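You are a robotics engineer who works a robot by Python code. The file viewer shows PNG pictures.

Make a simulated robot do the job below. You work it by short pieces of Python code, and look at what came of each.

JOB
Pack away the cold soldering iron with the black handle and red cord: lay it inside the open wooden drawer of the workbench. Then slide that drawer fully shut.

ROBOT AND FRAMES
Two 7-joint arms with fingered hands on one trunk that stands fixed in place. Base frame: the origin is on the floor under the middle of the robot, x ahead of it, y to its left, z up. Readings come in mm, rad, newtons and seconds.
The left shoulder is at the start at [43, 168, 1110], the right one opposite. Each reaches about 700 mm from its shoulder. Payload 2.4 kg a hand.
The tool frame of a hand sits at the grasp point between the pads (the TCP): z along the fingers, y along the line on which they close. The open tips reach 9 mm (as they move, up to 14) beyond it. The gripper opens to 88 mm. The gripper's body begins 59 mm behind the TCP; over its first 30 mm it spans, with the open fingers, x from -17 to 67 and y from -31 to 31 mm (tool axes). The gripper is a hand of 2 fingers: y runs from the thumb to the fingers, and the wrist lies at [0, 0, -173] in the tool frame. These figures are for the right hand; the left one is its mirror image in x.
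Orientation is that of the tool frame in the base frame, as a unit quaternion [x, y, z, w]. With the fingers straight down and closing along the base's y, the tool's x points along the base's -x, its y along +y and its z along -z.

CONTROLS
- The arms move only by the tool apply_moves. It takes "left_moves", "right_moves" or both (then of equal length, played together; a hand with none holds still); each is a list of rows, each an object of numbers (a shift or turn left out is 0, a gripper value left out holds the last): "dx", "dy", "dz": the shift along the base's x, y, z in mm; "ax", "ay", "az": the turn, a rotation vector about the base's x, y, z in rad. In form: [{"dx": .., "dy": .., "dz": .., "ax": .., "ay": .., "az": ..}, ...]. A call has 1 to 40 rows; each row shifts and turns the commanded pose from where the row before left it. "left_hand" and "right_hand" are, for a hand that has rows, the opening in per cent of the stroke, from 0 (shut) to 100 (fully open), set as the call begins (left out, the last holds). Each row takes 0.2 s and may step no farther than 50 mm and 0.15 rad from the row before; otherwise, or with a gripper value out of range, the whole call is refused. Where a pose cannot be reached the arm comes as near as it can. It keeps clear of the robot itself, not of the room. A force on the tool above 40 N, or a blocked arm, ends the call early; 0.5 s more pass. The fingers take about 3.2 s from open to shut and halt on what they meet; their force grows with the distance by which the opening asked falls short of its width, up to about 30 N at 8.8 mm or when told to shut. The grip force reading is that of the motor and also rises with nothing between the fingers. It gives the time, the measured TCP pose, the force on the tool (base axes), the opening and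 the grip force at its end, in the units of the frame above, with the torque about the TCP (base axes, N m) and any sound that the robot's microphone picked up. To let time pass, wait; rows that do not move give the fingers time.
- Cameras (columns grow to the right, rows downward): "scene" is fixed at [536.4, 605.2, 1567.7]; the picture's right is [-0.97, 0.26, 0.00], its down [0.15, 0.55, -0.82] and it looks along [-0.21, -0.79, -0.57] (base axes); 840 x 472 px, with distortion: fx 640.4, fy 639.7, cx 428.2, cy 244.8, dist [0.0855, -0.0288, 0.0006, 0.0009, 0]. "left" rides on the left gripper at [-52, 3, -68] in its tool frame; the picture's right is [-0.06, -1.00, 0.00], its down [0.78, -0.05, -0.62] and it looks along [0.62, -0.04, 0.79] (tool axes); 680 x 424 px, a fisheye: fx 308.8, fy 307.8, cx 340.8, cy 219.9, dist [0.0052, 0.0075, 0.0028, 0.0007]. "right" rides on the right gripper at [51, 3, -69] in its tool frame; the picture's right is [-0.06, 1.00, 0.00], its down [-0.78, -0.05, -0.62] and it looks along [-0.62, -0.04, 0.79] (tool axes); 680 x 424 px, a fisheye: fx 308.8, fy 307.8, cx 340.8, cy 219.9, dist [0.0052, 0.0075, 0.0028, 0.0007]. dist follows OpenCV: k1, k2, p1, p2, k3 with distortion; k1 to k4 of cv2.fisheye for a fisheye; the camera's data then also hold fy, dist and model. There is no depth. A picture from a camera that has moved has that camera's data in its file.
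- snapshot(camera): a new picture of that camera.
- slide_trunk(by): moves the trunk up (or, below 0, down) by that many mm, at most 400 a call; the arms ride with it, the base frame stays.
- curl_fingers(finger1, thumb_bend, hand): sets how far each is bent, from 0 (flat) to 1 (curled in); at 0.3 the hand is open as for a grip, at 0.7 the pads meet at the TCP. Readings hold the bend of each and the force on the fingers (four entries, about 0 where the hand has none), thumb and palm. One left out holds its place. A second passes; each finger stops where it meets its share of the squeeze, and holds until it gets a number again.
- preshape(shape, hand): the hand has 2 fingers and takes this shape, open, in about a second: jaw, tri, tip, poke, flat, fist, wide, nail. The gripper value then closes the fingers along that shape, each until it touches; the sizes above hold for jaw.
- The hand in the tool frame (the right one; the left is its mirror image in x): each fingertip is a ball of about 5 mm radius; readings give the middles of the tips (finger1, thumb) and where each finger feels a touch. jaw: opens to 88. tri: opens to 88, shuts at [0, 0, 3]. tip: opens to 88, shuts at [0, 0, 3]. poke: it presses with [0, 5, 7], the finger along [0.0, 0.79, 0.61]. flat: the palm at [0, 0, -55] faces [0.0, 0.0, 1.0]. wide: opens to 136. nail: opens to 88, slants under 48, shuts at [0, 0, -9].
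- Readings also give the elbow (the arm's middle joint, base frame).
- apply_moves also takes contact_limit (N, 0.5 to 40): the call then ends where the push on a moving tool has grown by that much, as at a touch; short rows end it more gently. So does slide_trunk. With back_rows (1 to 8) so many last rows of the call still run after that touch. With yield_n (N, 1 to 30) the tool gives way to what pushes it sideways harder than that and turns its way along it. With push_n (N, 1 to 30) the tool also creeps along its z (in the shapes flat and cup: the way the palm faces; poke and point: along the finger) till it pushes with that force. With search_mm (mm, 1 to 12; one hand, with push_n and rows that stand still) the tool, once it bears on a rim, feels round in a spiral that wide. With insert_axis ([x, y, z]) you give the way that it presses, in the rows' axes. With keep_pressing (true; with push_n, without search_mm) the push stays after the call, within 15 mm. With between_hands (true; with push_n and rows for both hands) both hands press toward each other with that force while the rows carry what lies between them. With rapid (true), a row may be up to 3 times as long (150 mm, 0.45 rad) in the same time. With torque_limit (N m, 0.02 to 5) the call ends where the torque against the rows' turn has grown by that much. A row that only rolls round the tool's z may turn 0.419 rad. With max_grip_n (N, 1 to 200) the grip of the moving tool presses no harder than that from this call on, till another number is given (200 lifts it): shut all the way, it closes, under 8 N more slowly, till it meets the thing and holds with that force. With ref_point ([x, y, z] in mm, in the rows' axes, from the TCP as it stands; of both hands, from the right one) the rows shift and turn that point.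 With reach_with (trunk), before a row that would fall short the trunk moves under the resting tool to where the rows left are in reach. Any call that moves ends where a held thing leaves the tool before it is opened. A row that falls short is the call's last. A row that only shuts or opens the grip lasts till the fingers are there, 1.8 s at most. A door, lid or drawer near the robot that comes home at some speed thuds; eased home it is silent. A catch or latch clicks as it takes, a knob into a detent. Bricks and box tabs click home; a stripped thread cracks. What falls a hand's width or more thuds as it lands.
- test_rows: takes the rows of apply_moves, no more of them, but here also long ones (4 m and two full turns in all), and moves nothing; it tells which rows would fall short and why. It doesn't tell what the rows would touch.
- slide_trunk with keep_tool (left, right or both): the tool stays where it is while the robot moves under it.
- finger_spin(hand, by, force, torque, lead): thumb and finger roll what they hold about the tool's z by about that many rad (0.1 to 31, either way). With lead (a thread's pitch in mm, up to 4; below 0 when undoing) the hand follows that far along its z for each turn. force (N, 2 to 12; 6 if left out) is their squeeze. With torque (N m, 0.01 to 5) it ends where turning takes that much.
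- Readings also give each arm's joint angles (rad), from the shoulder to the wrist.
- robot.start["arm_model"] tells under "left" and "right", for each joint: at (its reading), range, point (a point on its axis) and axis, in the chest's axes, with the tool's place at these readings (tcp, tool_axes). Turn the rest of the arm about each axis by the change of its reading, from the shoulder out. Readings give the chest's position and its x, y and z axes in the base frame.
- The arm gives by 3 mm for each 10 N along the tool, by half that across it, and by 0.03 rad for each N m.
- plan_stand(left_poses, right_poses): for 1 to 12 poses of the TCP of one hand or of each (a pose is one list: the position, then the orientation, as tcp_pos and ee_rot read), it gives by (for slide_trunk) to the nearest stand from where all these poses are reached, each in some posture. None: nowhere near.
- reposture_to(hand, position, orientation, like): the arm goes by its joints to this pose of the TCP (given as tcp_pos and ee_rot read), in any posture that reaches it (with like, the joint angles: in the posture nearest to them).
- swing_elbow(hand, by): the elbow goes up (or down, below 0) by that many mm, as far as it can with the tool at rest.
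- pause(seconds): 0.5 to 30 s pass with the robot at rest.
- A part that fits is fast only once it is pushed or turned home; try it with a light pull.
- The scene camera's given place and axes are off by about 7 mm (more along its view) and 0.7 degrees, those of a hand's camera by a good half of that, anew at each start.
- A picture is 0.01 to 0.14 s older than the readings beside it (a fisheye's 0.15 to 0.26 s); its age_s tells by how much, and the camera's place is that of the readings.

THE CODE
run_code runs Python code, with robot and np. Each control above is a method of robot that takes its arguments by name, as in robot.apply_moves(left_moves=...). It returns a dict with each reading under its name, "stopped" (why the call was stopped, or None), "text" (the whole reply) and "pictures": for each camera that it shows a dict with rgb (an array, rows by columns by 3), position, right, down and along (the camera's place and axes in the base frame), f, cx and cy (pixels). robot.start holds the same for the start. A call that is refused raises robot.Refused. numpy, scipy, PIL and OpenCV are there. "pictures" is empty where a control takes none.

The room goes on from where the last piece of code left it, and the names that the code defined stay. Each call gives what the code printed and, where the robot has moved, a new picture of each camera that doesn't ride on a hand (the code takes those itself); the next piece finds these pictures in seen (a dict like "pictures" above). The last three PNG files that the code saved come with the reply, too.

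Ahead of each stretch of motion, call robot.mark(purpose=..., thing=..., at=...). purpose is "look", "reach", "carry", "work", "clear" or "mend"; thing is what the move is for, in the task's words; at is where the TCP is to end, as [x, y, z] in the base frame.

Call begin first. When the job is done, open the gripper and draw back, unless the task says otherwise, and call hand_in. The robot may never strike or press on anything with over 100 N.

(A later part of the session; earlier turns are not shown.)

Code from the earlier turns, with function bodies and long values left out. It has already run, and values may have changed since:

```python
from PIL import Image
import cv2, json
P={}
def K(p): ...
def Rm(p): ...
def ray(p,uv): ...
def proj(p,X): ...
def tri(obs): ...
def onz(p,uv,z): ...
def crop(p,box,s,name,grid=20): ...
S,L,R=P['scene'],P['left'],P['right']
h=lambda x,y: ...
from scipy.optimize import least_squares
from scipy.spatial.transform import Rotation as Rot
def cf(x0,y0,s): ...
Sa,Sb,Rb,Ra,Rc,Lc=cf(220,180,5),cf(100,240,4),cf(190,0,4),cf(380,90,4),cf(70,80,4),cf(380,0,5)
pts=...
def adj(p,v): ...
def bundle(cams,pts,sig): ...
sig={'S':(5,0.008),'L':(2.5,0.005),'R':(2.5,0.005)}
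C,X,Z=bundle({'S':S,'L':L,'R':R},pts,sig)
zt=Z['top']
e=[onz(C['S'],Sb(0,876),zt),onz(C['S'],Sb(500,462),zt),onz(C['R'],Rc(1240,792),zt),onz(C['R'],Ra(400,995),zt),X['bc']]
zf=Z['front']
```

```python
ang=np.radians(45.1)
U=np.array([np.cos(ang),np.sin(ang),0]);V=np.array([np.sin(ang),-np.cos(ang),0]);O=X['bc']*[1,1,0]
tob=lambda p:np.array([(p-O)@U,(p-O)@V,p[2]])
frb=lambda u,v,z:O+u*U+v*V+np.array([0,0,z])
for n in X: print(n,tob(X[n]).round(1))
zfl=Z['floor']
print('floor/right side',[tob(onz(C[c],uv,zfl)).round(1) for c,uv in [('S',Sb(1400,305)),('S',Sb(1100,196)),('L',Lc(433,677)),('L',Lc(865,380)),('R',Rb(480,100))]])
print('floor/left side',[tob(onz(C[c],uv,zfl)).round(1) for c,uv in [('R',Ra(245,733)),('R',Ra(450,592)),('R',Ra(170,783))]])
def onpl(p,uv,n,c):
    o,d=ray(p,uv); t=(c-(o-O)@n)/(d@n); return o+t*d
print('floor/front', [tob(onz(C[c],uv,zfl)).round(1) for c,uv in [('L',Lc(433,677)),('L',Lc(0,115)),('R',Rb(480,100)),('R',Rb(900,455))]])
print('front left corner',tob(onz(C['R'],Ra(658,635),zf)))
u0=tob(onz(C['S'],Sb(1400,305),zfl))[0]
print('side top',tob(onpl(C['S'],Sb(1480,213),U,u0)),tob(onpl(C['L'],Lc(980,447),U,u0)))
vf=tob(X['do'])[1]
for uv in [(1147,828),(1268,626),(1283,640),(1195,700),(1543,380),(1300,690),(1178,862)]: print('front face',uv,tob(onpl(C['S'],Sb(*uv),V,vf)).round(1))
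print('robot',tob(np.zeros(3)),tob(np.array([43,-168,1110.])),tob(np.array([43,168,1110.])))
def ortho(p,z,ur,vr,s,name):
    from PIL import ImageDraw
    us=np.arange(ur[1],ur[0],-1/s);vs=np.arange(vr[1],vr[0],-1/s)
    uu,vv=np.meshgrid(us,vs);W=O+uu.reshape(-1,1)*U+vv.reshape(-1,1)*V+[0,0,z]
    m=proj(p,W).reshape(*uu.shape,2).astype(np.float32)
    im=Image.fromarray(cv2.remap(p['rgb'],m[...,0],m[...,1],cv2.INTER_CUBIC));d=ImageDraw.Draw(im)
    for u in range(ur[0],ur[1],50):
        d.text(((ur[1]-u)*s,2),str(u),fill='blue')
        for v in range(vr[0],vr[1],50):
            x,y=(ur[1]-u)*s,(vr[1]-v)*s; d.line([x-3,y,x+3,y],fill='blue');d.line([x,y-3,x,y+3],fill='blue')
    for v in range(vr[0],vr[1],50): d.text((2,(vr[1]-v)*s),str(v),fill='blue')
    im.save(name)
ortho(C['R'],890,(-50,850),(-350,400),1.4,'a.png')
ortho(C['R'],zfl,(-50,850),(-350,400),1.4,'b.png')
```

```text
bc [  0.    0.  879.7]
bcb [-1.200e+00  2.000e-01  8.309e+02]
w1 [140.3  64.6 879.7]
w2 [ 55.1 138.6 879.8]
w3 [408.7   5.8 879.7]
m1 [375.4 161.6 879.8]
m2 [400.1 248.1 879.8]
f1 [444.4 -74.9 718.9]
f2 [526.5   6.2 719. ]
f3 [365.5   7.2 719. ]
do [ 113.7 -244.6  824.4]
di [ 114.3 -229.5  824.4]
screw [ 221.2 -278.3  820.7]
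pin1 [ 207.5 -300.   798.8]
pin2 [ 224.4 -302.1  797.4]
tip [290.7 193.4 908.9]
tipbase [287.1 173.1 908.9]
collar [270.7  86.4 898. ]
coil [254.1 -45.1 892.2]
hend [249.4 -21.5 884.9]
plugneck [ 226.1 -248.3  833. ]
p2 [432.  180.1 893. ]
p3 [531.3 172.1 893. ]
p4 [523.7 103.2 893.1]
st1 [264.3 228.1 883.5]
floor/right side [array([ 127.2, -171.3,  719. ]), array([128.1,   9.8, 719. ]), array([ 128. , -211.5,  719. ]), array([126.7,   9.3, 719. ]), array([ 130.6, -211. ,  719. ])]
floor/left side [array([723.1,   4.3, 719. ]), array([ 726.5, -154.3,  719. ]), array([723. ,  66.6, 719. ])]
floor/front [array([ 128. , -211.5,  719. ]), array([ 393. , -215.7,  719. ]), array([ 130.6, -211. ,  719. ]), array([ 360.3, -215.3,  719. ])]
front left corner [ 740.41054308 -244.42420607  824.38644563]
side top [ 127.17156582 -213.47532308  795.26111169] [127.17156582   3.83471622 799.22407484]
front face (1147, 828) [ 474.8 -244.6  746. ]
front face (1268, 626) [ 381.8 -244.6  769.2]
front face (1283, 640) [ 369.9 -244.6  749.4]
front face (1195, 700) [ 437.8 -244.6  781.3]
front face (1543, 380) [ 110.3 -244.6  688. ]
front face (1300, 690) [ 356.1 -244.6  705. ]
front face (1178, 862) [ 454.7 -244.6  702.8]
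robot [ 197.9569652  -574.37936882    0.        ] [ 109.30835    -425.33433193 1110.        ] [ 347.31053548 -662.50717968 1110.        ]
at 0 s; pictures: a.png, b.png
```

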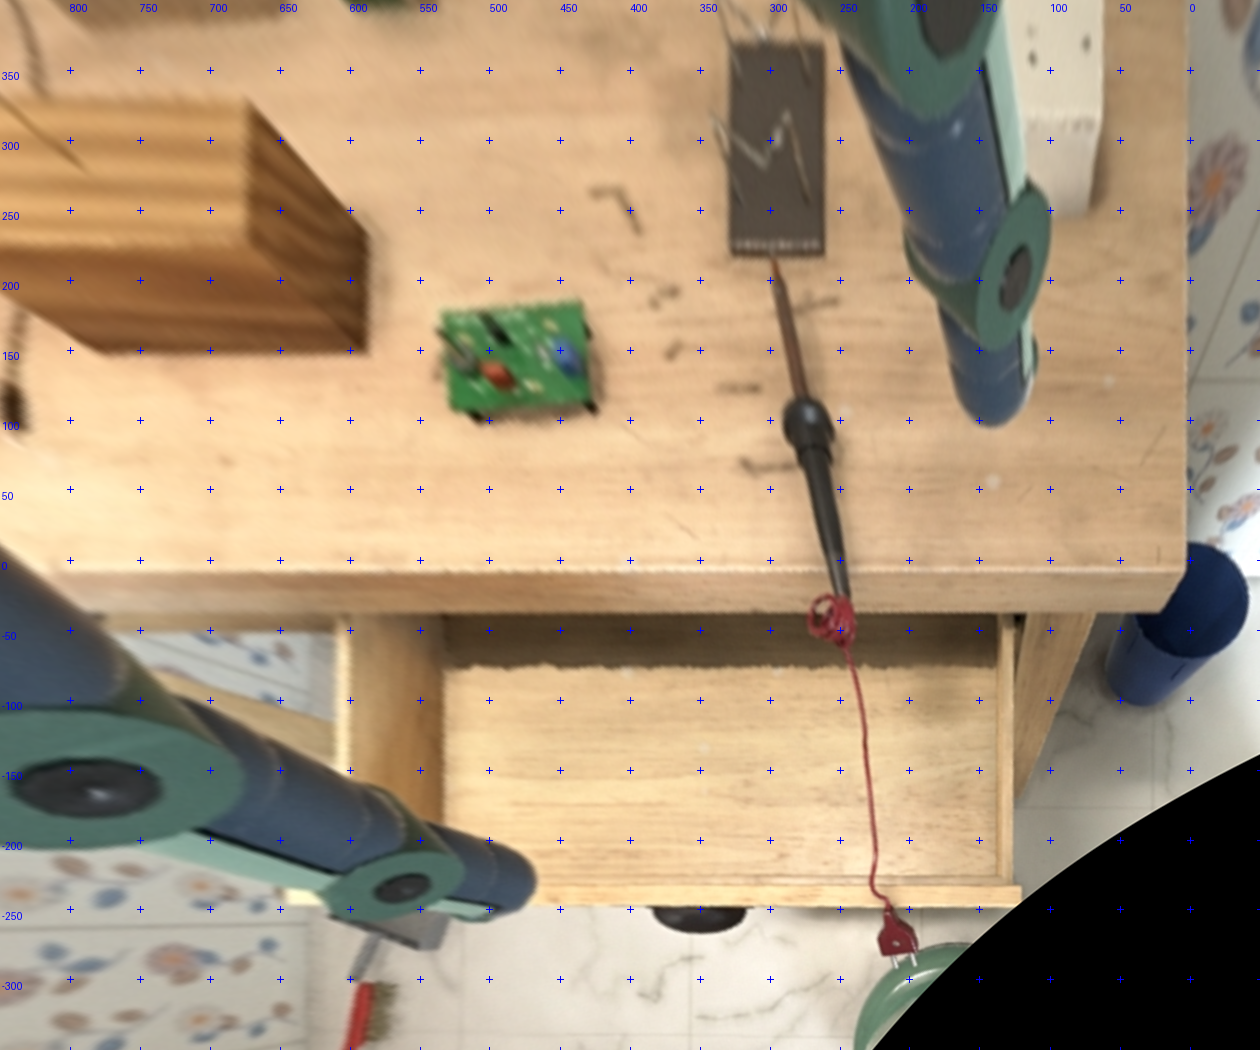

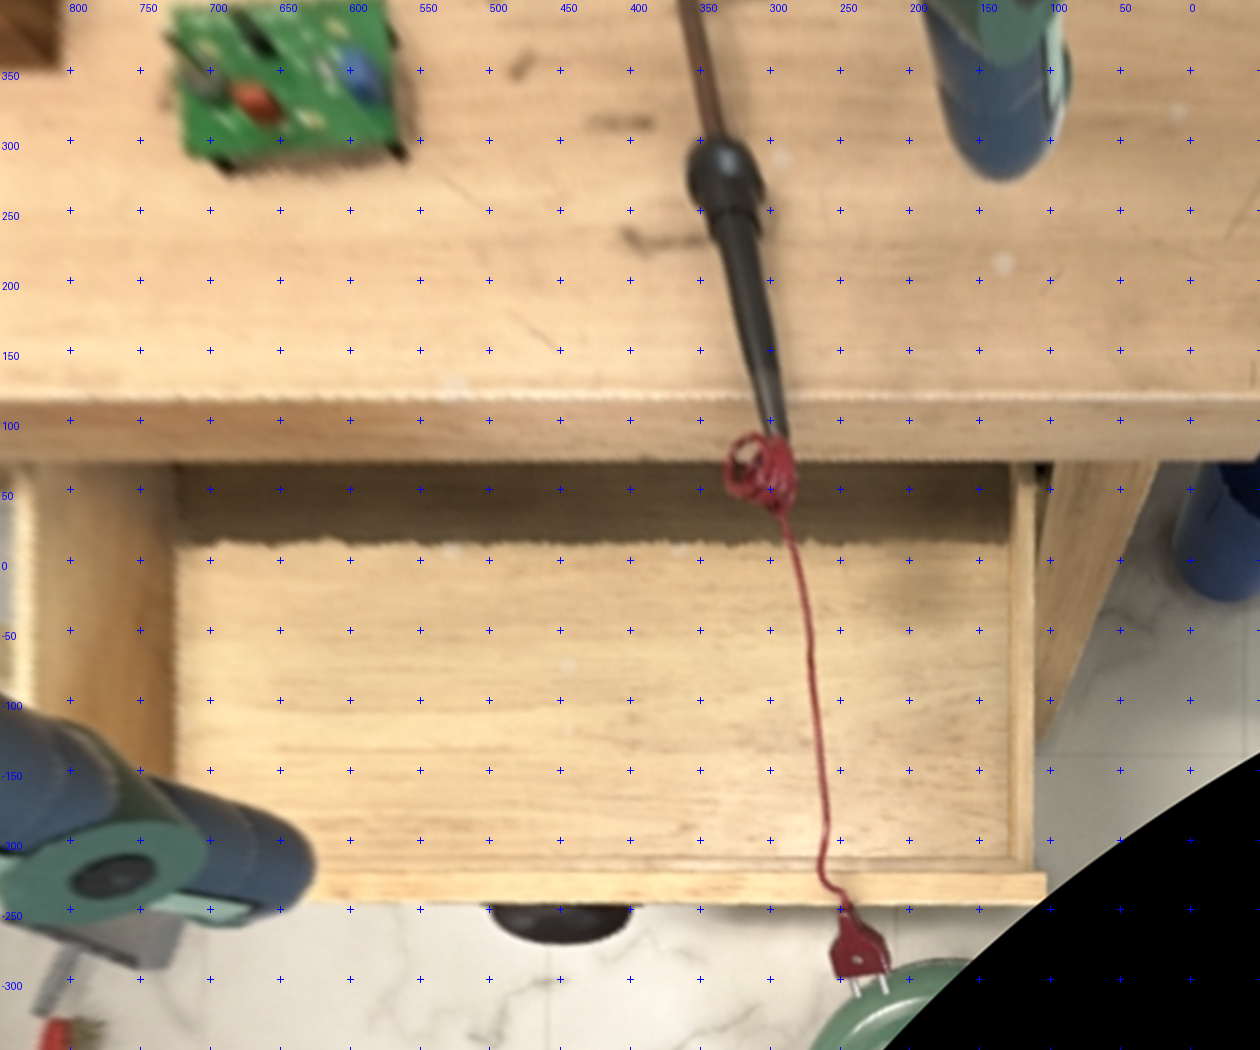

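```python
from scipy.interpolate import interp1d
def dense(l,n=400):
    l=np.array(l);s=np.r_[0,np.cumsum(np.linalg.norm(np.diff(l,axis=0),axis=1))];return interp1d(s,l,axis=0)(np.linspace(0,s[-1],n))
cS=dense([Sa(*q) for q in [(715,446),(790,469),(850,491),(893,505),(912,496),(935,512),(965,531),(1030,556),(1100,577),(1130,590),(1155,613),(1180,641),(1216,668)]])
cR=[Rb(*q) for q in [(424,728),(445,675),(475,620),(505,578),(525,555),(580,482),(640,402),(690,345),(720,320),(750,297),(760,270),(753,243),(765,220)]]
for q in cR:
    rr=[tri([(C['R'],q),(C['S'],s)]) for s in cS[::2]]
    b=min(rr,key=lambda t:t[1][0]); print(tob(b[0]).round(1),b[1], ((proj(C['L'],b[0])[0]+.5-[380,0])*5).round())
ortho(C['R'],892,(200,350),(-100,200),4,'a.png')
crop(S,(270,220,380,280),12,'b.png',10)
crop(S,(420,270,510,350),12,'c.png',10)
```

```text
[250.2 -55.5 874.3] [0.1, 0.1] [862. 271.]
[244.4 -73.9 870.1] [0.2, 0.2] [814. 318.]
[240.1 -94.9 866.6] [0.2, 0.2] [758. 366.]
[ 238.4 -112.1  865.1] [0.1, 0.1] [711. 402.]
[ 238.2 -122.3  865.2] [0.0, 0.0] [684. 422.]
[ 235.8 -151.4  862.8] [0.2, 0.2] [604. 482.]
[ 232.8 -182.4  859.6] [0.1, 0.1] [517. 547.]
[ 231.7 -205.7  859.8] [0.0, 0.0] [453. 597.]
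[ 233.  -217.5  859.6] [0.1, 0.1] [417. 617.]
[ 235.3 -228.3  856.1] [0.2, 0.2] [378. 627.]
[ 233.5 -236.2  846.7] [0.0, 0.0] [348. 636.]
[ 227.8 -240.6  837.8] [0.2, 0.2] [337. 647.]
[ 226.4 -248.2  832.9] [0.4, 0.4] [313. 659.]
at 0 s; pictures: a.png, b.png, c.png
```

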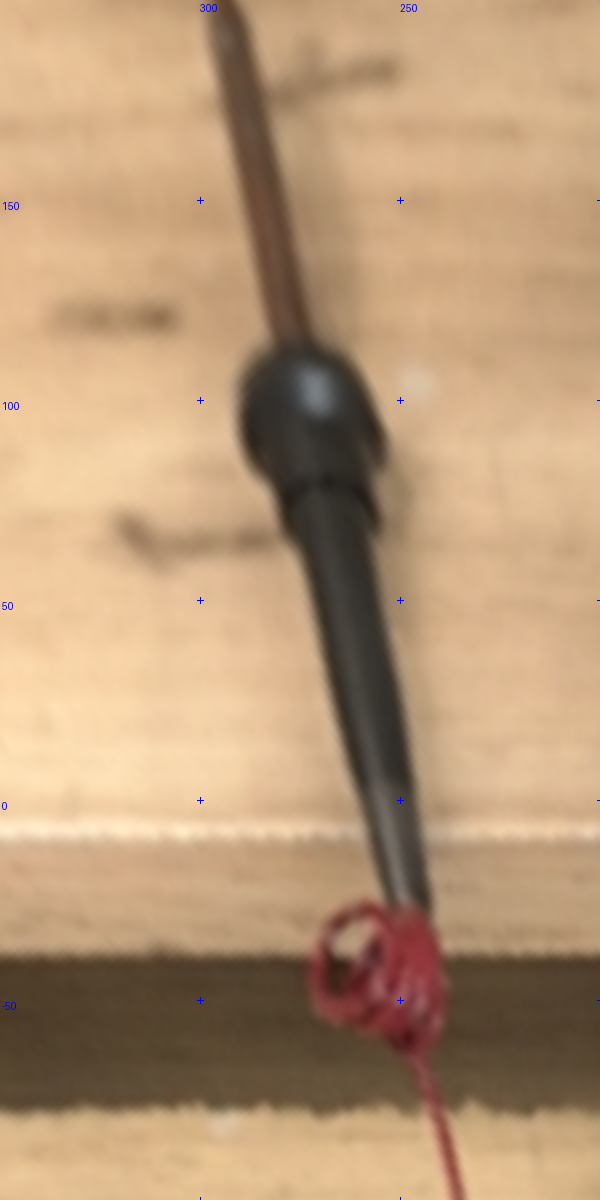

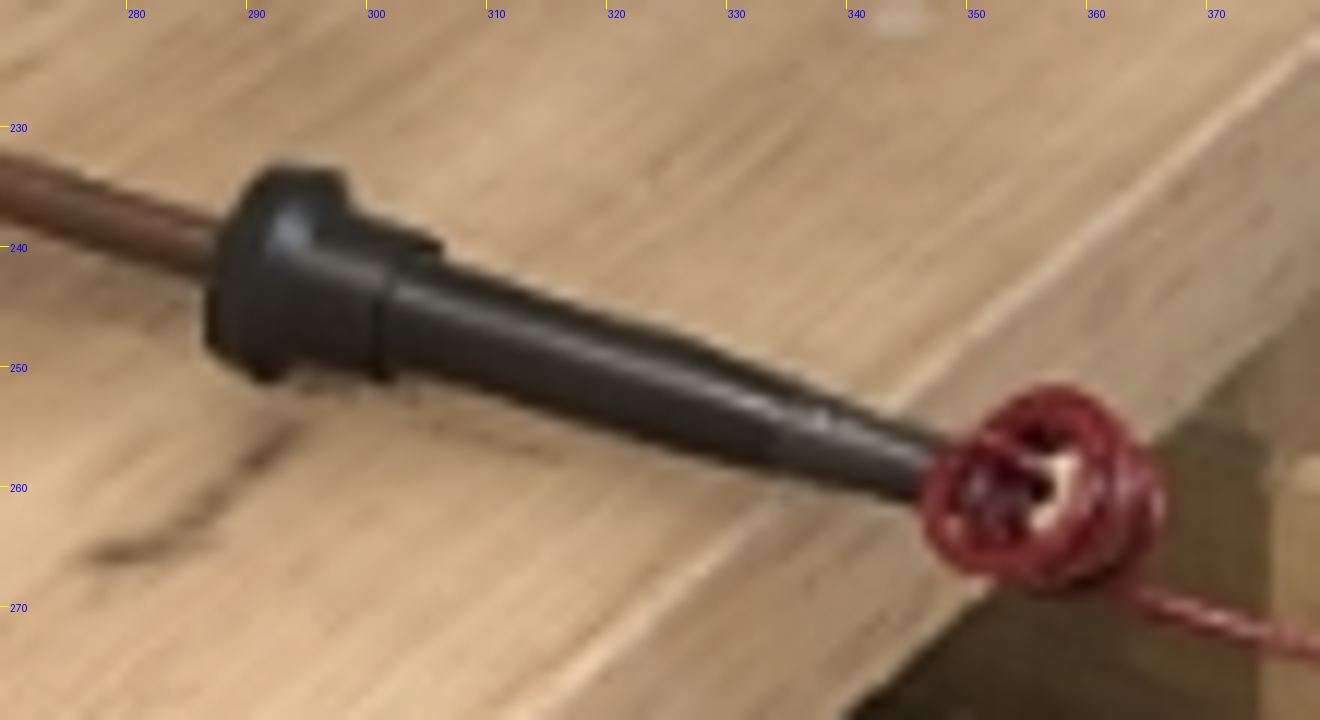

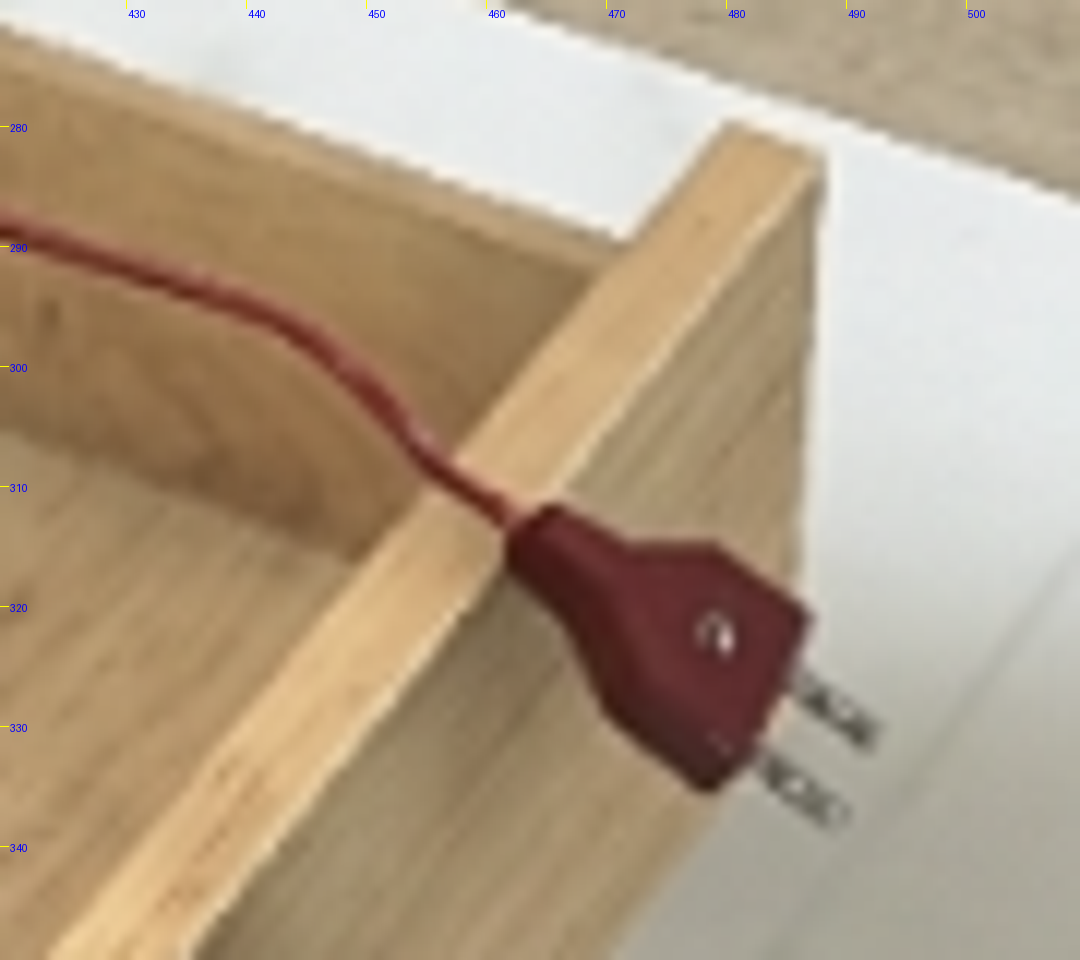

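```python
from scipy.spatial.transform import Slerp
from scipy.interpolate import PchipInterpolator
Rdown=Rot.from_quat([0,1,0,0])
def yawR(deg,pitch=0):
    # pitch>0: fingers lean forward (toward the heading)
    return Rot.from_euler('z',deg,degrees=True)*Rot.from_euler('y',-pitch,degrees=True)*Rdown
def rows_from(poses):
    out=[]
    for (p0,r0),(p1,r1) in zip(poses[:-1],poses[1:]):
        d=np.array(p1)-p0;a=(r1*r0.inv()).as_rotvec()
        out.append(dict(dx=float(d[0]),dy=float(d[1]),dz=float(d[2]),ax=float(a[0]),ay=float(a[1]),az=float(a[2])))
    return out
def path(wps,step=35,astep=0.11,ease=True):
    ps=np.array([w[0] for w in wps],float);rs=Rot.concatenate([w[1] for w in wps])
    c=[max(np.linalg.norm(ps[i+1]-ps[i])/step,(rs[i+1]*rs[i].inv()).magnitude()/astep,1e-3) for i in range(len(ps)-1)]
    s=np.r_[0,np.cumsum(c)];n=int(np.ceil(s[-1]))+(2 if ease else 0)
    w=np.ones(n)
    if ease and n>=4: w[0]=w[-1]=.35;w[1]=w[-2]=.7
    t=np.clip(np.r_[0,np.cumsum(w)]/w.sum()*s[-1],0,s[-1])
    pp=PchipInterpolator(s,ps)(t);rr=Slerp(s,rs)(t)
    return [(pp[i],rr[i]) for i in range(len(t))]
last=robot.start
def cur(h='right'): return (np.array(last[h+'_tcp_pos'],float),Rot.from_quat(last[h+'_ee_rot']))
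ax=X['tip']-X['hend'];hd=np.degrees(np.arctan2(ax[1],ax[0]));print('heading',hd)
ax2=X['tip']-(X['pin1']+X['pin2'])/2;print(np.degrees(np.arctan2(ax2[1],ax2[0])),np.linalg.norm(ax2))
G=frb(257.2,18,893);print(G)
Rg=yawR(hd)
pre=G+[0,0,70]
app=path([cur(),(G+[-25,15,135],Rg),(pre,Rg)])
print(len(app));print(robot.test_rows(right_moves=rows_from(app))['text'])
full=[cur(),(G+[-25,15,135],Rg),(G,Rg),(G+[0,0,70],Rg),(frb(500,-110,940),yawR(45)),(frb(500,-110,745),yawR(45,-12)),(frb(490,-120,870),yawR(30)),(frb(430,-310,870),yawR(-20,30)),(frb(427,-300,765),yawR(-30,50)),(frb(427,-150,765),yawR(-30,50)),(frb(427,20,765),yawR(-30,50))]
print(robot.test_rows(right_moves=rows_from(full))['text'])
```

```text
heading -34.027786013938645
-36.303725376467064 512.2331295737965
[ 461.42388001 -376.17955385  893.        ]
13
every row is in reach
right fingertips at the last pose, as now bent (base frame): [[487.0, -334.0, 959.0], [432.0, -415.0, 960.0]]
right hand would fall short: row 5, 6 (row 5: the arm is stretched; short by 96.0 mm and 0.105 rad; another posture of the arm reaches the last pose; with reach_with the robot looks for a place from which the rows are in reach)
right fingertips at the last pose, as now bent (base frame): [[608.0, -214.0, 762.0], [559.0, -299.0, 763.0]]
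at 0 s; pictures: scene
```

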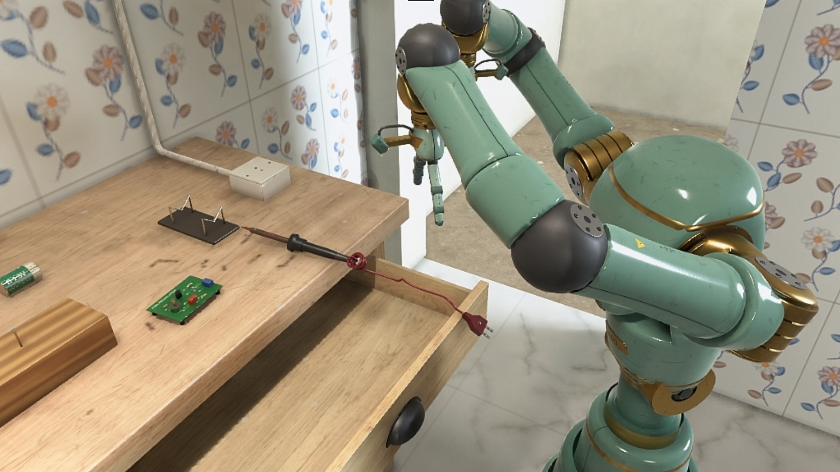

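```python
for name,gp,u,v,yw in [('A20',20,490,-125,47),('A15',15,490,-125,47),('B0',0,355,-115,-133),('B10',10,355,-115,-133)]:
    Rg=yawR(hd,gp)
    full=[cur(),(G+[-25,15,135],Rg),(G,Rg),(G+[0,0,70],Rg),(frb(u,v,940),yawR(yw,gp-6)),(frb(u,v,840),yawR(yw,gp-12)),(frb(u,v,735),yawR(yw,gp-12)),(frb(u,v,870),yawR(yw,gp-12)),(frb(430,-310,870),yawR(-30,30)),(frb(427,-300,765),yawR(-30,50)),(frb(427,-150,765),yawR(-30,50)),(frb(427,40,765),yawR(-30,50))]
    print(name,robot.test_rows(right_moves=rows_from(full))['text'])
    print(robot.plan_stand(right_poses=[list(map(float,np.r_[p,r.as_quat()])) for p,r in full[2:]])['text'])
```

```text
A20 every row is in reach
right fingertips at the last pose, as now bent (base frame): [[623.0, -229.0, 762.0], [573.0, -313.0, 763.0]]
by: -200.0
A15 every row is in reach
right fingertips at the last pose, as now bent (base frame): [[623.0, -229.0, 762.0], [573.0, -313.0, 763.0]]
by: -200.0
B0 every row is in reach
right fingertips at the last pose, as now bent (base frame): [[623.0, -228.0, 762.0], [573.0, -313.0, 763.0]]
by: -100.0
B10 every row is in reach
right fingertips at the last pose, as now bent (base frame): [[623.0, -228.0, 762.0], [573.0, -313.0, 763.0]]
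by: -100.0
at 0 s; pictures: scene
```

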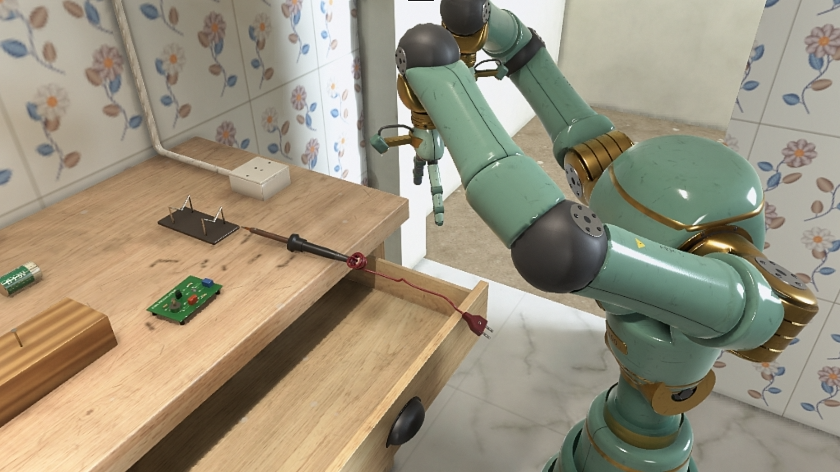

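```python
def show(r,h='right'):
    print('stopped',r['stopped'])
    for k in ['time_s']+[h+'_'+x for x in ['tcp_pos','ee_rot','wrist_force','torque','grip_width','grip_force','finger forces','fingertips','joint angles','elbow']]+['chest position','left_tcp_pos']:
        if k in r: print(k,r[k])
    print('bench coords',tob(np.array(r[h+'_tcp_pos'])).round(1))
    for l in r['text'].splitlines():
        if not l.startswith(('left_','right_','chest','trunk','time')): print('>>',l)
gp=15
Rg=yawR(hd,gp); zdir=Rg.apply([0,0,1])
pre=G-zdir*55
robot.mark(purpose='reach',thing='soldering iron',at=[float(x) for x in G])
app=path([cur(),(G-zdir*130+[-8,5,0],Rg),(pre,Rg)])
last=robot.apply_moves(right_moves=rows_from(app),right_hand=48)
show(last)
r=robot.snapshot(camera='right');R1=r['pictures']['right']
S1=robot.snapshot(camera='scene')['pictures']['scene'];L1=robot.snapshot(camera='left')['pictures']['left']
crop(R1,(140,0,540,400),3,'a.png')
crop(S1,(220,100,520,360),4,'b.png')
print(pre,proj(R1,G),proj(R1,X['collar']),proj(R1,X['tip']),proj(R1,X['hend']))
```

```text
stopped None
time_s 3.0
right_tcp_pos [447.5, -368.1, 945.2]
right_ee_rot [0.29, 0.948, -0.039, 0.125]
right_wrist_force [0.0, -0.8, 0.1]
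right_torque [-0.01, 0.01, 0.03]
right_grip_width 42.0
right_grip_force 0.0
right_finger forces [0.0, 0.0, 0.0, 0.0, 0.0, 0.0]
right_fingertips [[0.4, 26.3, 4.1], [0.6, -26.9, 2.9]]
right_joint angles [2.108, 1.148, -2.161, 1.593, 1.517, -1.244, -0.545]
right_elbow [166.7, -408.0, 1154.5]
chest position [27.2, -1.8, 1112.2]
left_tcp_pos [355.4, -47.7, 1176.7]
bench coords [253.1   2.4 945.2]
>> right joints allow a turn about the tool's z of: [3.491, -2.443]
[ 449.62635252 -368.21369409  946.12592045] [[336.32818049 138.20542361]] [[345.44594    238.06767701]] [[350.90336358 315.95851799]] [[328.11544655  42.61589541]]
at 3 s; pictures: scene, a.png, b.png
```

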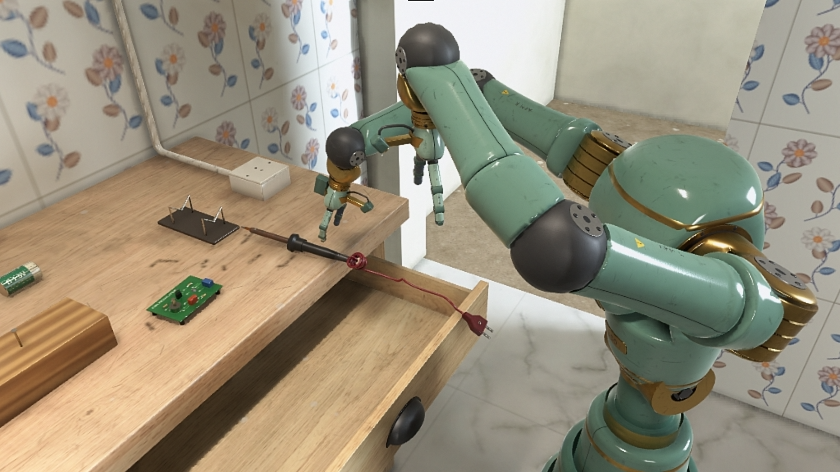

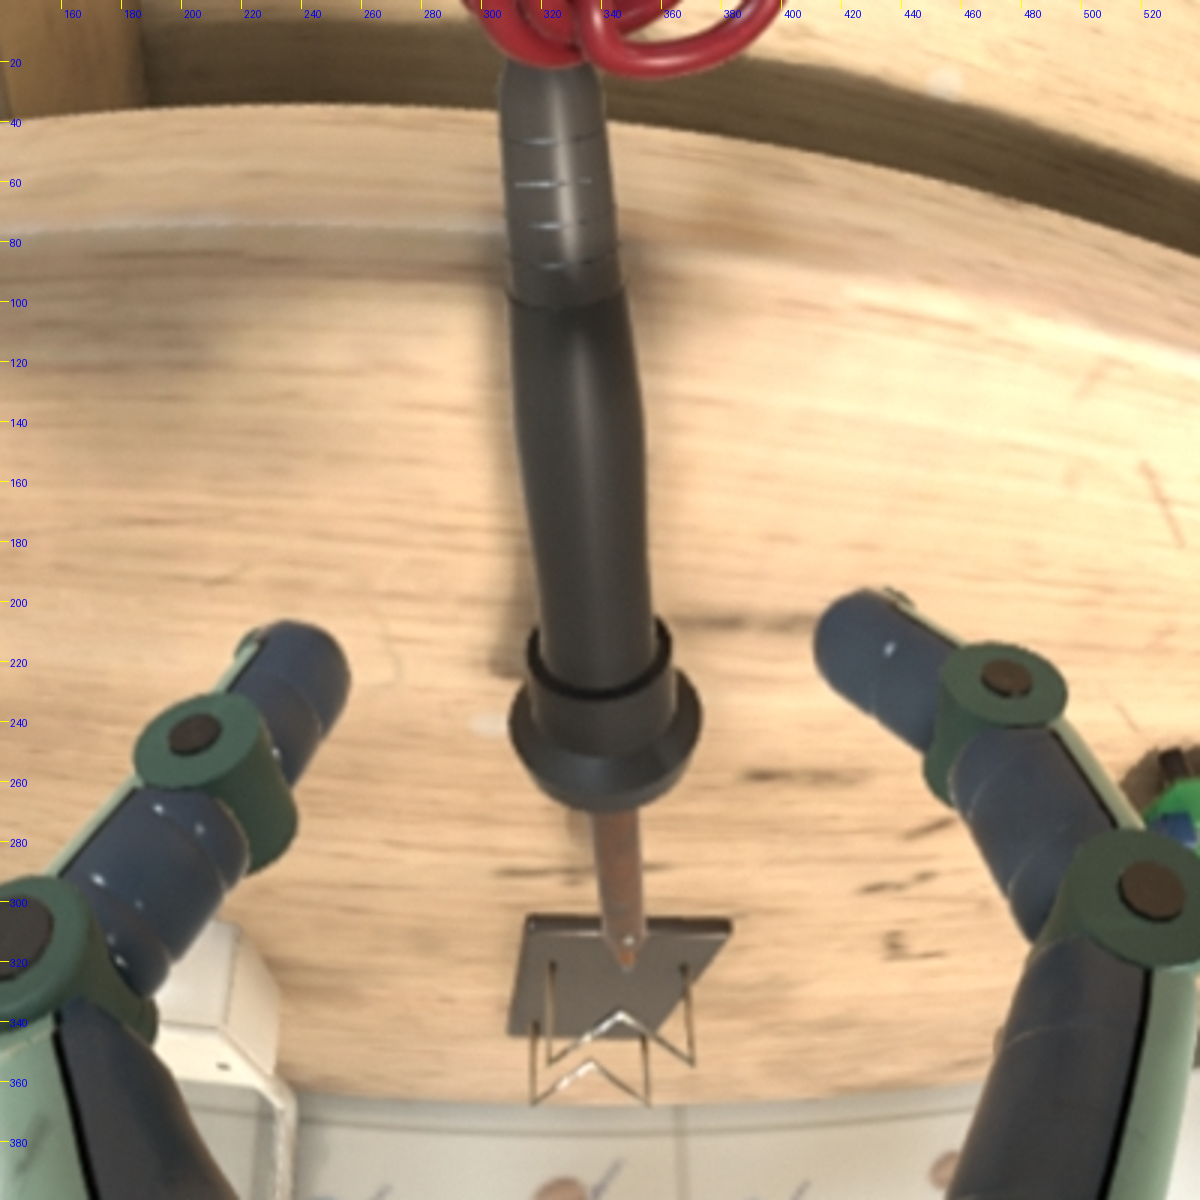

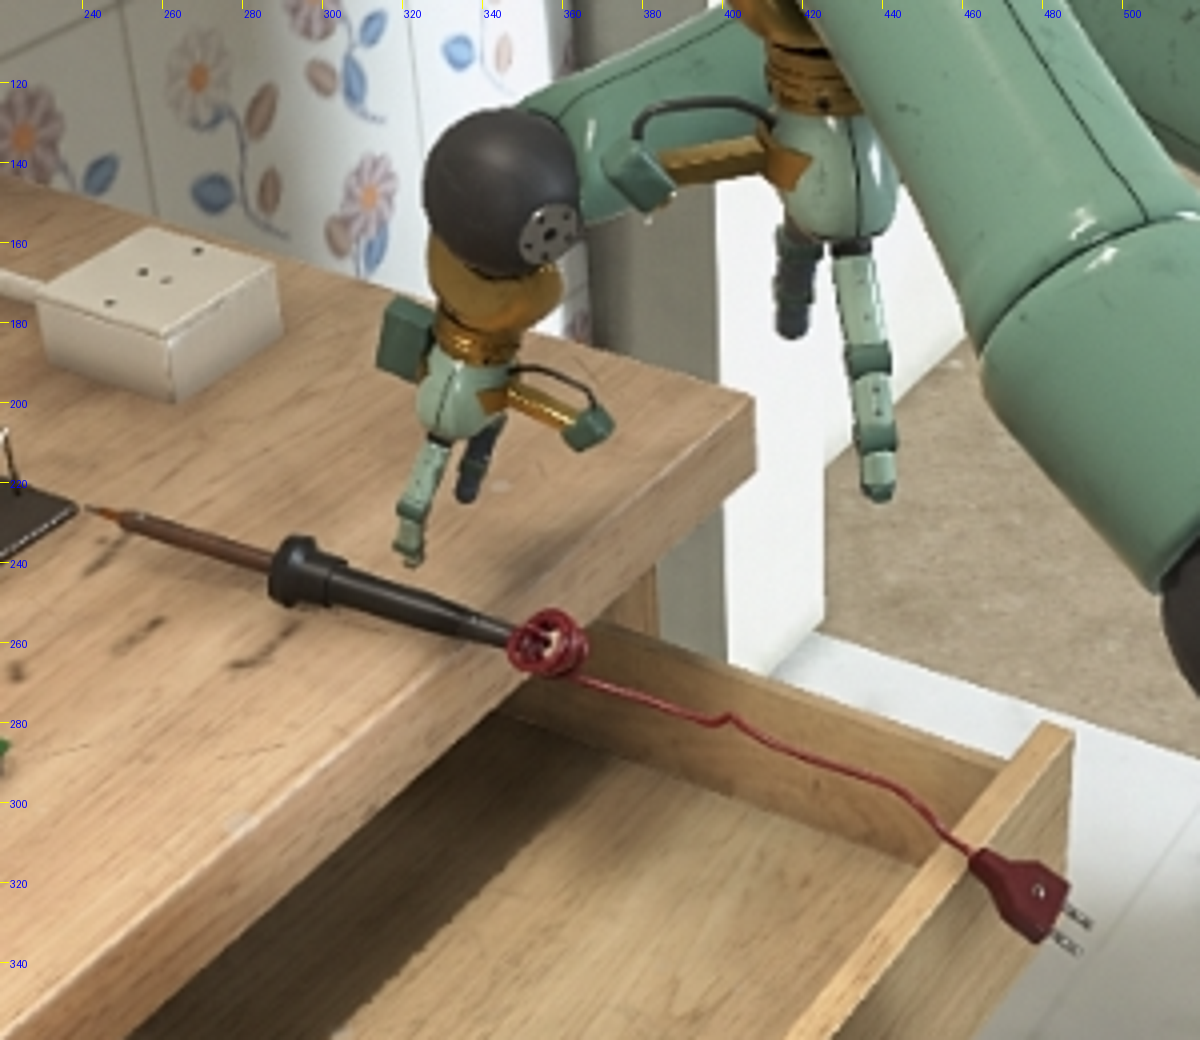

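```python
R1c=cf(140,0,3);S1c=cf(220,100,4)
import copy
pts2=copy.deepcopy(pts)
pts2['tip'][0]['R1']=R1c(628,972)
pts2['st1'][0]['R1']=R1c(525,927)
pts2['collar'][0]['R1']=R1c(606,722)
pts2['f3'][0]['R1']=R1c(941,82)
pts2['w4']=({'R':Rc(655,694),'R1':R1c(488,723)},'top')
pts2['st2']=({'R':Rc(699,903),'R1':R1c(733,932),'S':h(428,485)},None)
Sd=cf(270,220,12)
pts2['collar'][0]['S']=Sd(300,272)
pts2['collar'][0]['R']=Rc(726,708)
tp,tr=cur(); lp,lr=cur('left')
ft=[tp+tr.apply(q) for q in [[0,26.5,3.5],[0,-26.7,3.3]]]; lf=[lp+lr.apply(q) for q in [[0,49.5,3.2],[0,-50,3.2]]]
known=[('S',ft[0],S1c(412,556)),('S',ft[1],S1c(466,492)),('S',lf[0],S1c(878,486)),('S',lf[1],S1c(792,323)),('R1',ft[0],R1c(870,648)),('R1',ft[1],R1c(293,678))]
s0=robot.start
for hnd,c,uvs in [('right','R',[h(1010,422),h(341,459)]),('left','L',[h(352,362),h(994,391)])]:
    for q,uv in zip([[0,49.4,3.2],[0,-49.7,3.2]],uvs): known.append((c,np.array(s0[hnd+'_tcp_pos'])+Rot.from_quat(s0[hnd+'_ee_rot']).apply(q),uv))
cams={'S':S,'L':L,'R':R,'R1':R1};grp={'S':0,'L':1,'R':2,'R1':2}
for c,p,uv in known: print(c,proj(cams[c],p)[0].round(1),np.round(uv,1))
def adjc(p,v):
    M=Rm(p); return adj(p,np.r_[M@v[:3],M@v[3:]])
def bundle2(cams,grp,pts,known):
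    names=list(pts); planes=sorted({v[1] for v in pts.values() if v[1]})
    X0=np.array([tri([(cams[c],uv) for c,uv in pts[n][0].items()])[0] for n in names])
    z0=[np.mean([X0[i,2] for i,n in enumerate(names) if pts[n][1]==pl]) for pl in planes]
    cn=[c for c in cams if c!='S'];m=18+6*len(cn)
    x0=np.r_[np.zeros(m),X0.ravel(),z0]
    sg=np.r_[[5]*3,[.008]*3,[2.5]*3,[.005]*3,[2.5]*3,[.005]*3,([.7]*3+[.003]*3)*len(cn)]
    def un(x):
        C={c:adjc(cams[c],x[6*grp[c]:6*grp[c]+6]+(x[18+6*cn.index(c):24+6*cn.index(c)] if c!='S' else 0)) for c in cams}
        return C,x[m:m+3*len(names)].reshape(-1,3),dict(zip(planes,x[len(x)-len(planes):]))
    def res(x):
        C,X,Z=un(x); r=list(x[:m]/sg)
        for i,n in enumerate(names):
            for c,uv in pts[n][0].items(): r+=list((proj(C[c],X[i])[0]-uv)/0.6)
            if pts[n][1]: r.append((X[i,2]-Z[pts[n][1]])/0.5)
        for c,p,uv in known: r+=list((proj(C[c],p)[0]-uv)/(1 if c=='S' else 2.5))
        return np.array(r)
    s=least_squares(res,x0,loss='soft_l1',x_scale='jac')
    C,X,Z=un(s.x)
    for i in range(3): print(i,s.x[6*i:6*i+3].round(1),np.degrees(s.x[6*i+3:6*i+6]).round(2))
    for i,n in enumerate(names): print(n,tob(X[i]).round(1),[round(float(np.linalg.norm(proj(C[c],X[i])[0]-uv)),1) for c,uv in pts[n][0].items()])
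    for c,p,uv in known: print(c,(proj(C[c],p)[0]-uv).round(1))
    print(Z)
    return C,dict(zip(names,X)),Z,s.x[:18].reshape(3,6)
np.set_printoptions(suppress=True)
C2,X2,Z2,cal=bundle2(cams,grp,pts2,known)
# handle axis
hs=dense([Sd(400,317),Sd(600,372),Sd(780,423),Sd(920,470)])
for q in [(552,120),(567,290),(581,430),(589,520),(597,630)]:
    b=min([tri([(C2['R1'],R1c(*q)),(C2['S'],s)]) for s in hs[::2]],key=lambda t:t[1][0])
    print(q,tob(b[0]).round(1),b[1], 'tool',tr.inv().apply(b[0]-tp).round(1))
```

```text
S [329.2 233.8] [322.5 238.5]
S [342.3 218.4] [336.  222.5]
S [445.2 215.4] [439. 221.]
S [423.6 175.7] [417.5 180.2]
R1 [422.4 198.9] [429.5 215.5]
R1 [239.7 208.9] [237.2 225.5]
R [498.9 198.6] [504.8 210.8]
R [179.7 214.9] [170.2 229.2]
L [172.4 202.5] [175.8 180.8]
L [491.1 217.9] [496.8 195.2]
0 [-0.6 -4.6 -1.4] [0.09 0.6  0.27]
1 [-1.2  5.8  2.1] [-0.37  0.19  0.36]
2 [-0.4 -3.8  4.4] [0.24 0.29 0.38]
bc [ -1.5  -6.7 880.3] [0.6, 0.3, 0.1]
bcb [ -1.8  -7.4 833.1] [0.2, 0.3, 0.3]
w1 [137.9  58.2 880.3] [0.2, 0.1, 0.1]
w2 [ 53.2 131.2 880.5] [0.3, 0.2, 0.3]
w3 [405.6   0.7 880.2] [0.5, 0.2]
m1 [372.  155.4 880.4] [0.1, 0.1]
m2 [396.4 241.4 880.4] [0.1, 0.3]
f1 [441.6 -80.2 720.4] [0.1, 0.1]
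f2 [523.3   0.8 720.5] [0.2, 0.3]
f3 [362.1   0.8 720.4] [0.2, 0.8, 0.3]
do [ 111.8 -250.1  825.4] [0.3, 0.2]
di [ 112.3 -234.7  825.5] [0.4, 0.4, 0.7]
screw [ 219.1 -283.1  821.3] [0.2, 0.3, 0.1]
pin1 [ 205.4 -304.8  799.6] [0.5, 0.6, 0.2]
pin2 [ 222.3 -306.9  798.3] [0.1, 0.5, 0.3]
tip [287.5 186.6 910.7] [0.3, 1.3, 0.3]
tipbase [283.8 166.8 909.1] [0.4, 0.4]
collar [267.   77.5 899. ] [0.1, 0.5, 0.2]
coil [251.4 -50.2 892.4] [0.4, 0.8, 0.6]
hend [246.7 -26.5 885. ] [0.9, 0.1, 0.5]
plugneck [ 223.9 -253.2  833.6] [0.1, 0.1, 0.1]
p2 [428.5 174.1 893.7] [0.1, 0.2]
p3 [527.5 166.5 893.7] [0.2, 0.1]
p4 [520.2  98.  893.8] [0.1, 0.2]
st1 [260.4 221.2 884.7] [0.5, 0.5, 0.5]
w4 [245.7 108.8 880.3] [0.6, 0.2]
st2 [328.4 219.9 886.2] [0.6, 0.2, 0.6]
S [ 0.3 -0.5]
S [-0.2 -0. ]
S [-0.1 -0.6]
S [-0.4  0.3]
R1 [-1.  -1.4]
R1 [-1.6  0.1]
R [-1.  -0.5]
R [ 0.9 -0.2]
L [-4.6  0.4]
L [-0.8 -0.4]
{'floor': np.float64(720.4409887984768), 'front': np.float64(825.4240432537082), 'pcb': np.float64(893.6911106708217), 'top': np.float64(880.364749135298)}
(552, 120) [247.9 -24.3 885.3] [0.0, 0.0] tool [41.9  0.  50.8]
(567, 290) [251.8  -2.9 888.6] [0.0, 0.0] tool [20.  -0.1 53.2]
(581, 430) [256.   17.9 890.7] [0.0, 0.0] tool [-1.1 -0.  56.7]
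(589, 520) [259.   33.8 892.1] [0.0, 0.0] tool [-17.1  -0.1  59.6]
(597, 630) [263.1  57.7 893.8] [0.0, 0.0] tool [-40.9  -0.5  64.2]
at 3 s; pictures: none, as the robot has not moved
```

```python
Hc=frb(255.2,14,890.3)
G=Hc-zdir*2.5
robot.mark(purpose='reach',thing='soldering iron',at=[float(x) for x in G])
# commanded pose is 'pre'; correct for the measured offset
d=G-cur()[0]
rows=rows_from([(d*t,Rg) for t in [0,.2,.48,.74,.92,1]])
last=robot.apply_moves(right_moves=rows)
show(last);print(G)
R2=robot.snapshot(camera='right')['pictures']['right']
crop(R2,(140,0,540,400),2,'a.png')
S2=robot.snapshot(camera='scene')['pictures']['scene']
crop(S2,(270,200,390,290),10,'b.png',10)
```

```text
stopped None
time_s 5.1
right_tcp_pos [457.8, -372.7, 892.4]
right_ee_rot [0.29, 0.948, -0.039, 0.125]
right_wrist_force [-0.7, 0.1, -0.3]
right_torque [0.01, -0.01, 0.04]
right_grip_width 42.0
right_grip_force 0.0
right_finger forces [0.0, 0.0, 0.1, 0.0, 0.0, 0.1]
right_fingertips [[0.4, 26.3, 4.1], [0.6, -26.9, 2.9]]
right_joint angles [1.957, 1.108, -2.166, 1.511, 1.487, -1.101, -0.545]
right_elbow [182.9, -399.8, 1138.3]
chest position [27.3, -1.8, 1112.2]
left_tcp_pos [355.4, -47.8, 1176.6]
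bench coords [257.1  13.  892.4]
>> right joints allow a turn about the tool's z of: [3.491, -2.443]
[ 456.64252627 -374.41066271  892.71481457]
at 5 s; pictures: scene, a.png, b.png
```

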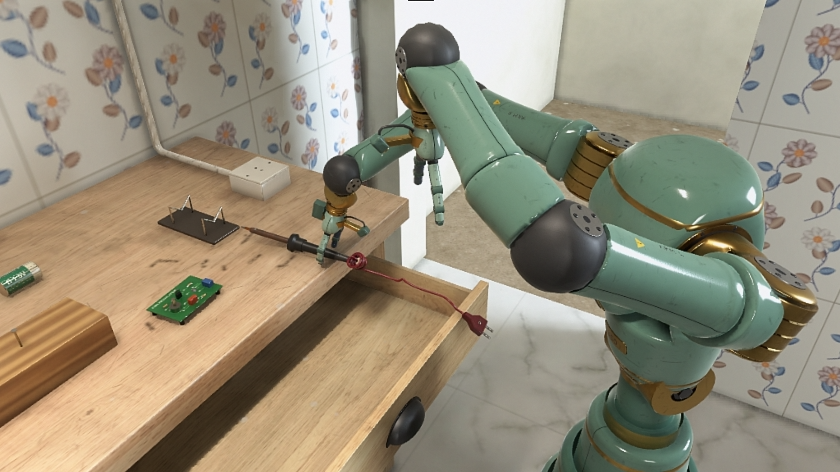

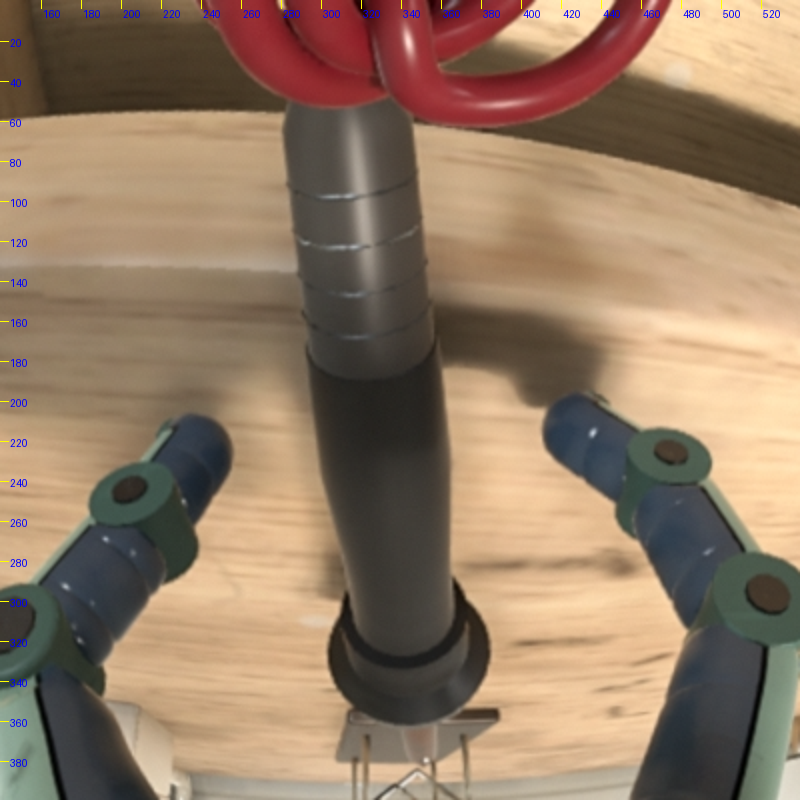

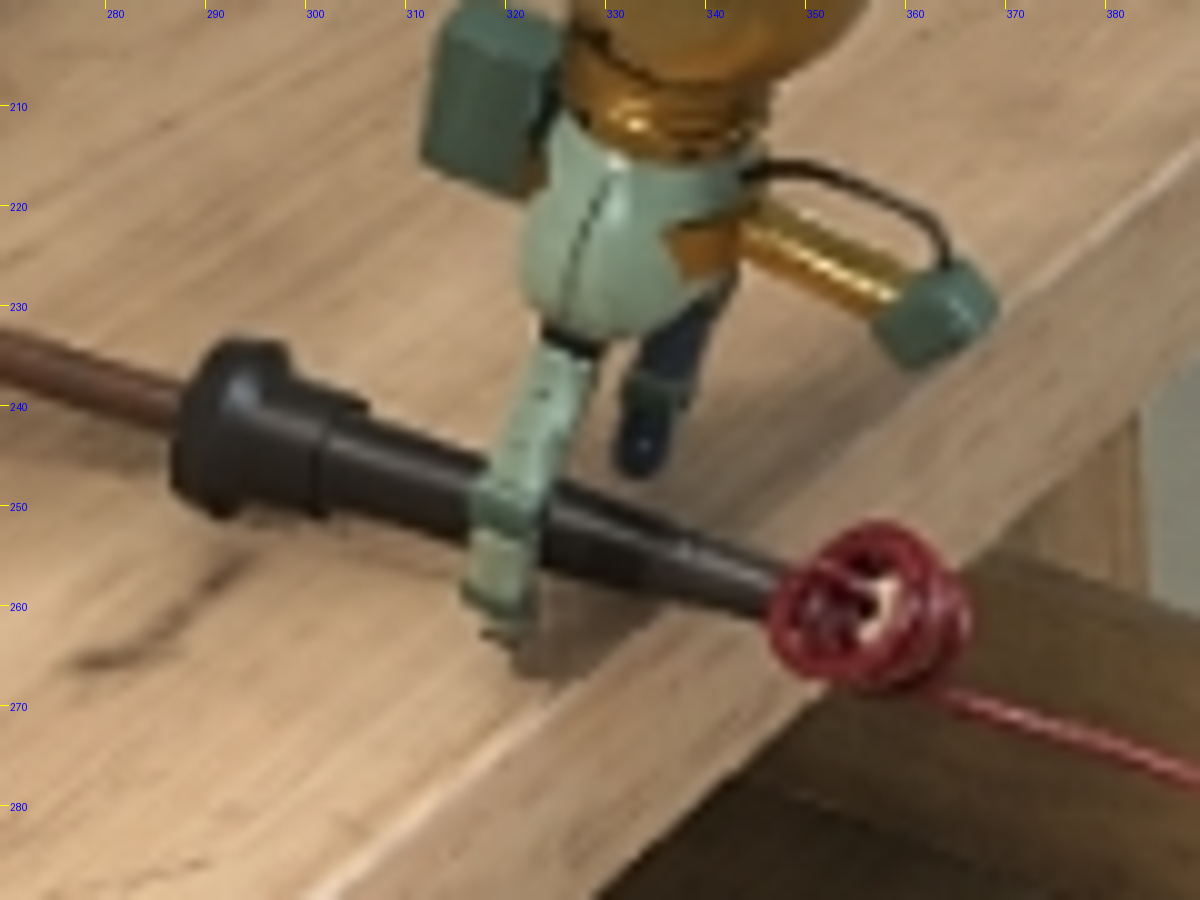

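```python
def ft_mean(n=12):
    F=[];T=[]
    for i in range(n):
        r=robot.snapshot(camera='right')
        if 'right_wrist_force' not in r: return None
        F.append(r['right_wrist_force']);T.append(r['right_torque'])
    return np.mean(F,0),np.std(F,0),np.mean(T,0),np.std(T,0)
b0=ft_mean(4);print(b0)
last=robot.apply_moves(right_moves=[{'dx':0}],right_hand=0)
show(last)
R3=robot.snapshot(camera='right')['pictures']['right']
crop(R3,(140,0,540,400),2,'a.png')
S3=robot.snapshot(camera='scene')['pictures']['scene']
crop(S3,(220,180,520,360),5,'b.png')
```

```text
None
stopped None
time_s 7.0
right_tcp_pos [457.9, -372.5, 892.3]
right_ee_rot [0.29, 0.948, -0.039, 0.125]
right_wrist_force [-0.6, -0.6, -0.2]
right_torque [-0.02, -0.01, 0.03]
right_grip_width 13.0
right_grip_force 30.1
right_finger forces [27.8, 0.0, 0.0, 0.1, 27.6, 0.0]
right_fingertips [[0.1, 10.7, 3.7], [0.1, -7.9, 1.5]]
right_joint angles [1.957, 1.108, -2.166, 1.511, 1.489, -1.101, -0.545]
right_elbow [182.9, -399.8, 1138.3]
chest position [27.4, -1.8, 1112.2]
left_tcp_pos [355.5, -47.8, 1176.6]
bench coords [257.3  12.9 892.3]
>> right joints allow a turn about the tool's z of: [3.491, -2.443]
at 7 s; pictures: scene, a.png, b.png
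```

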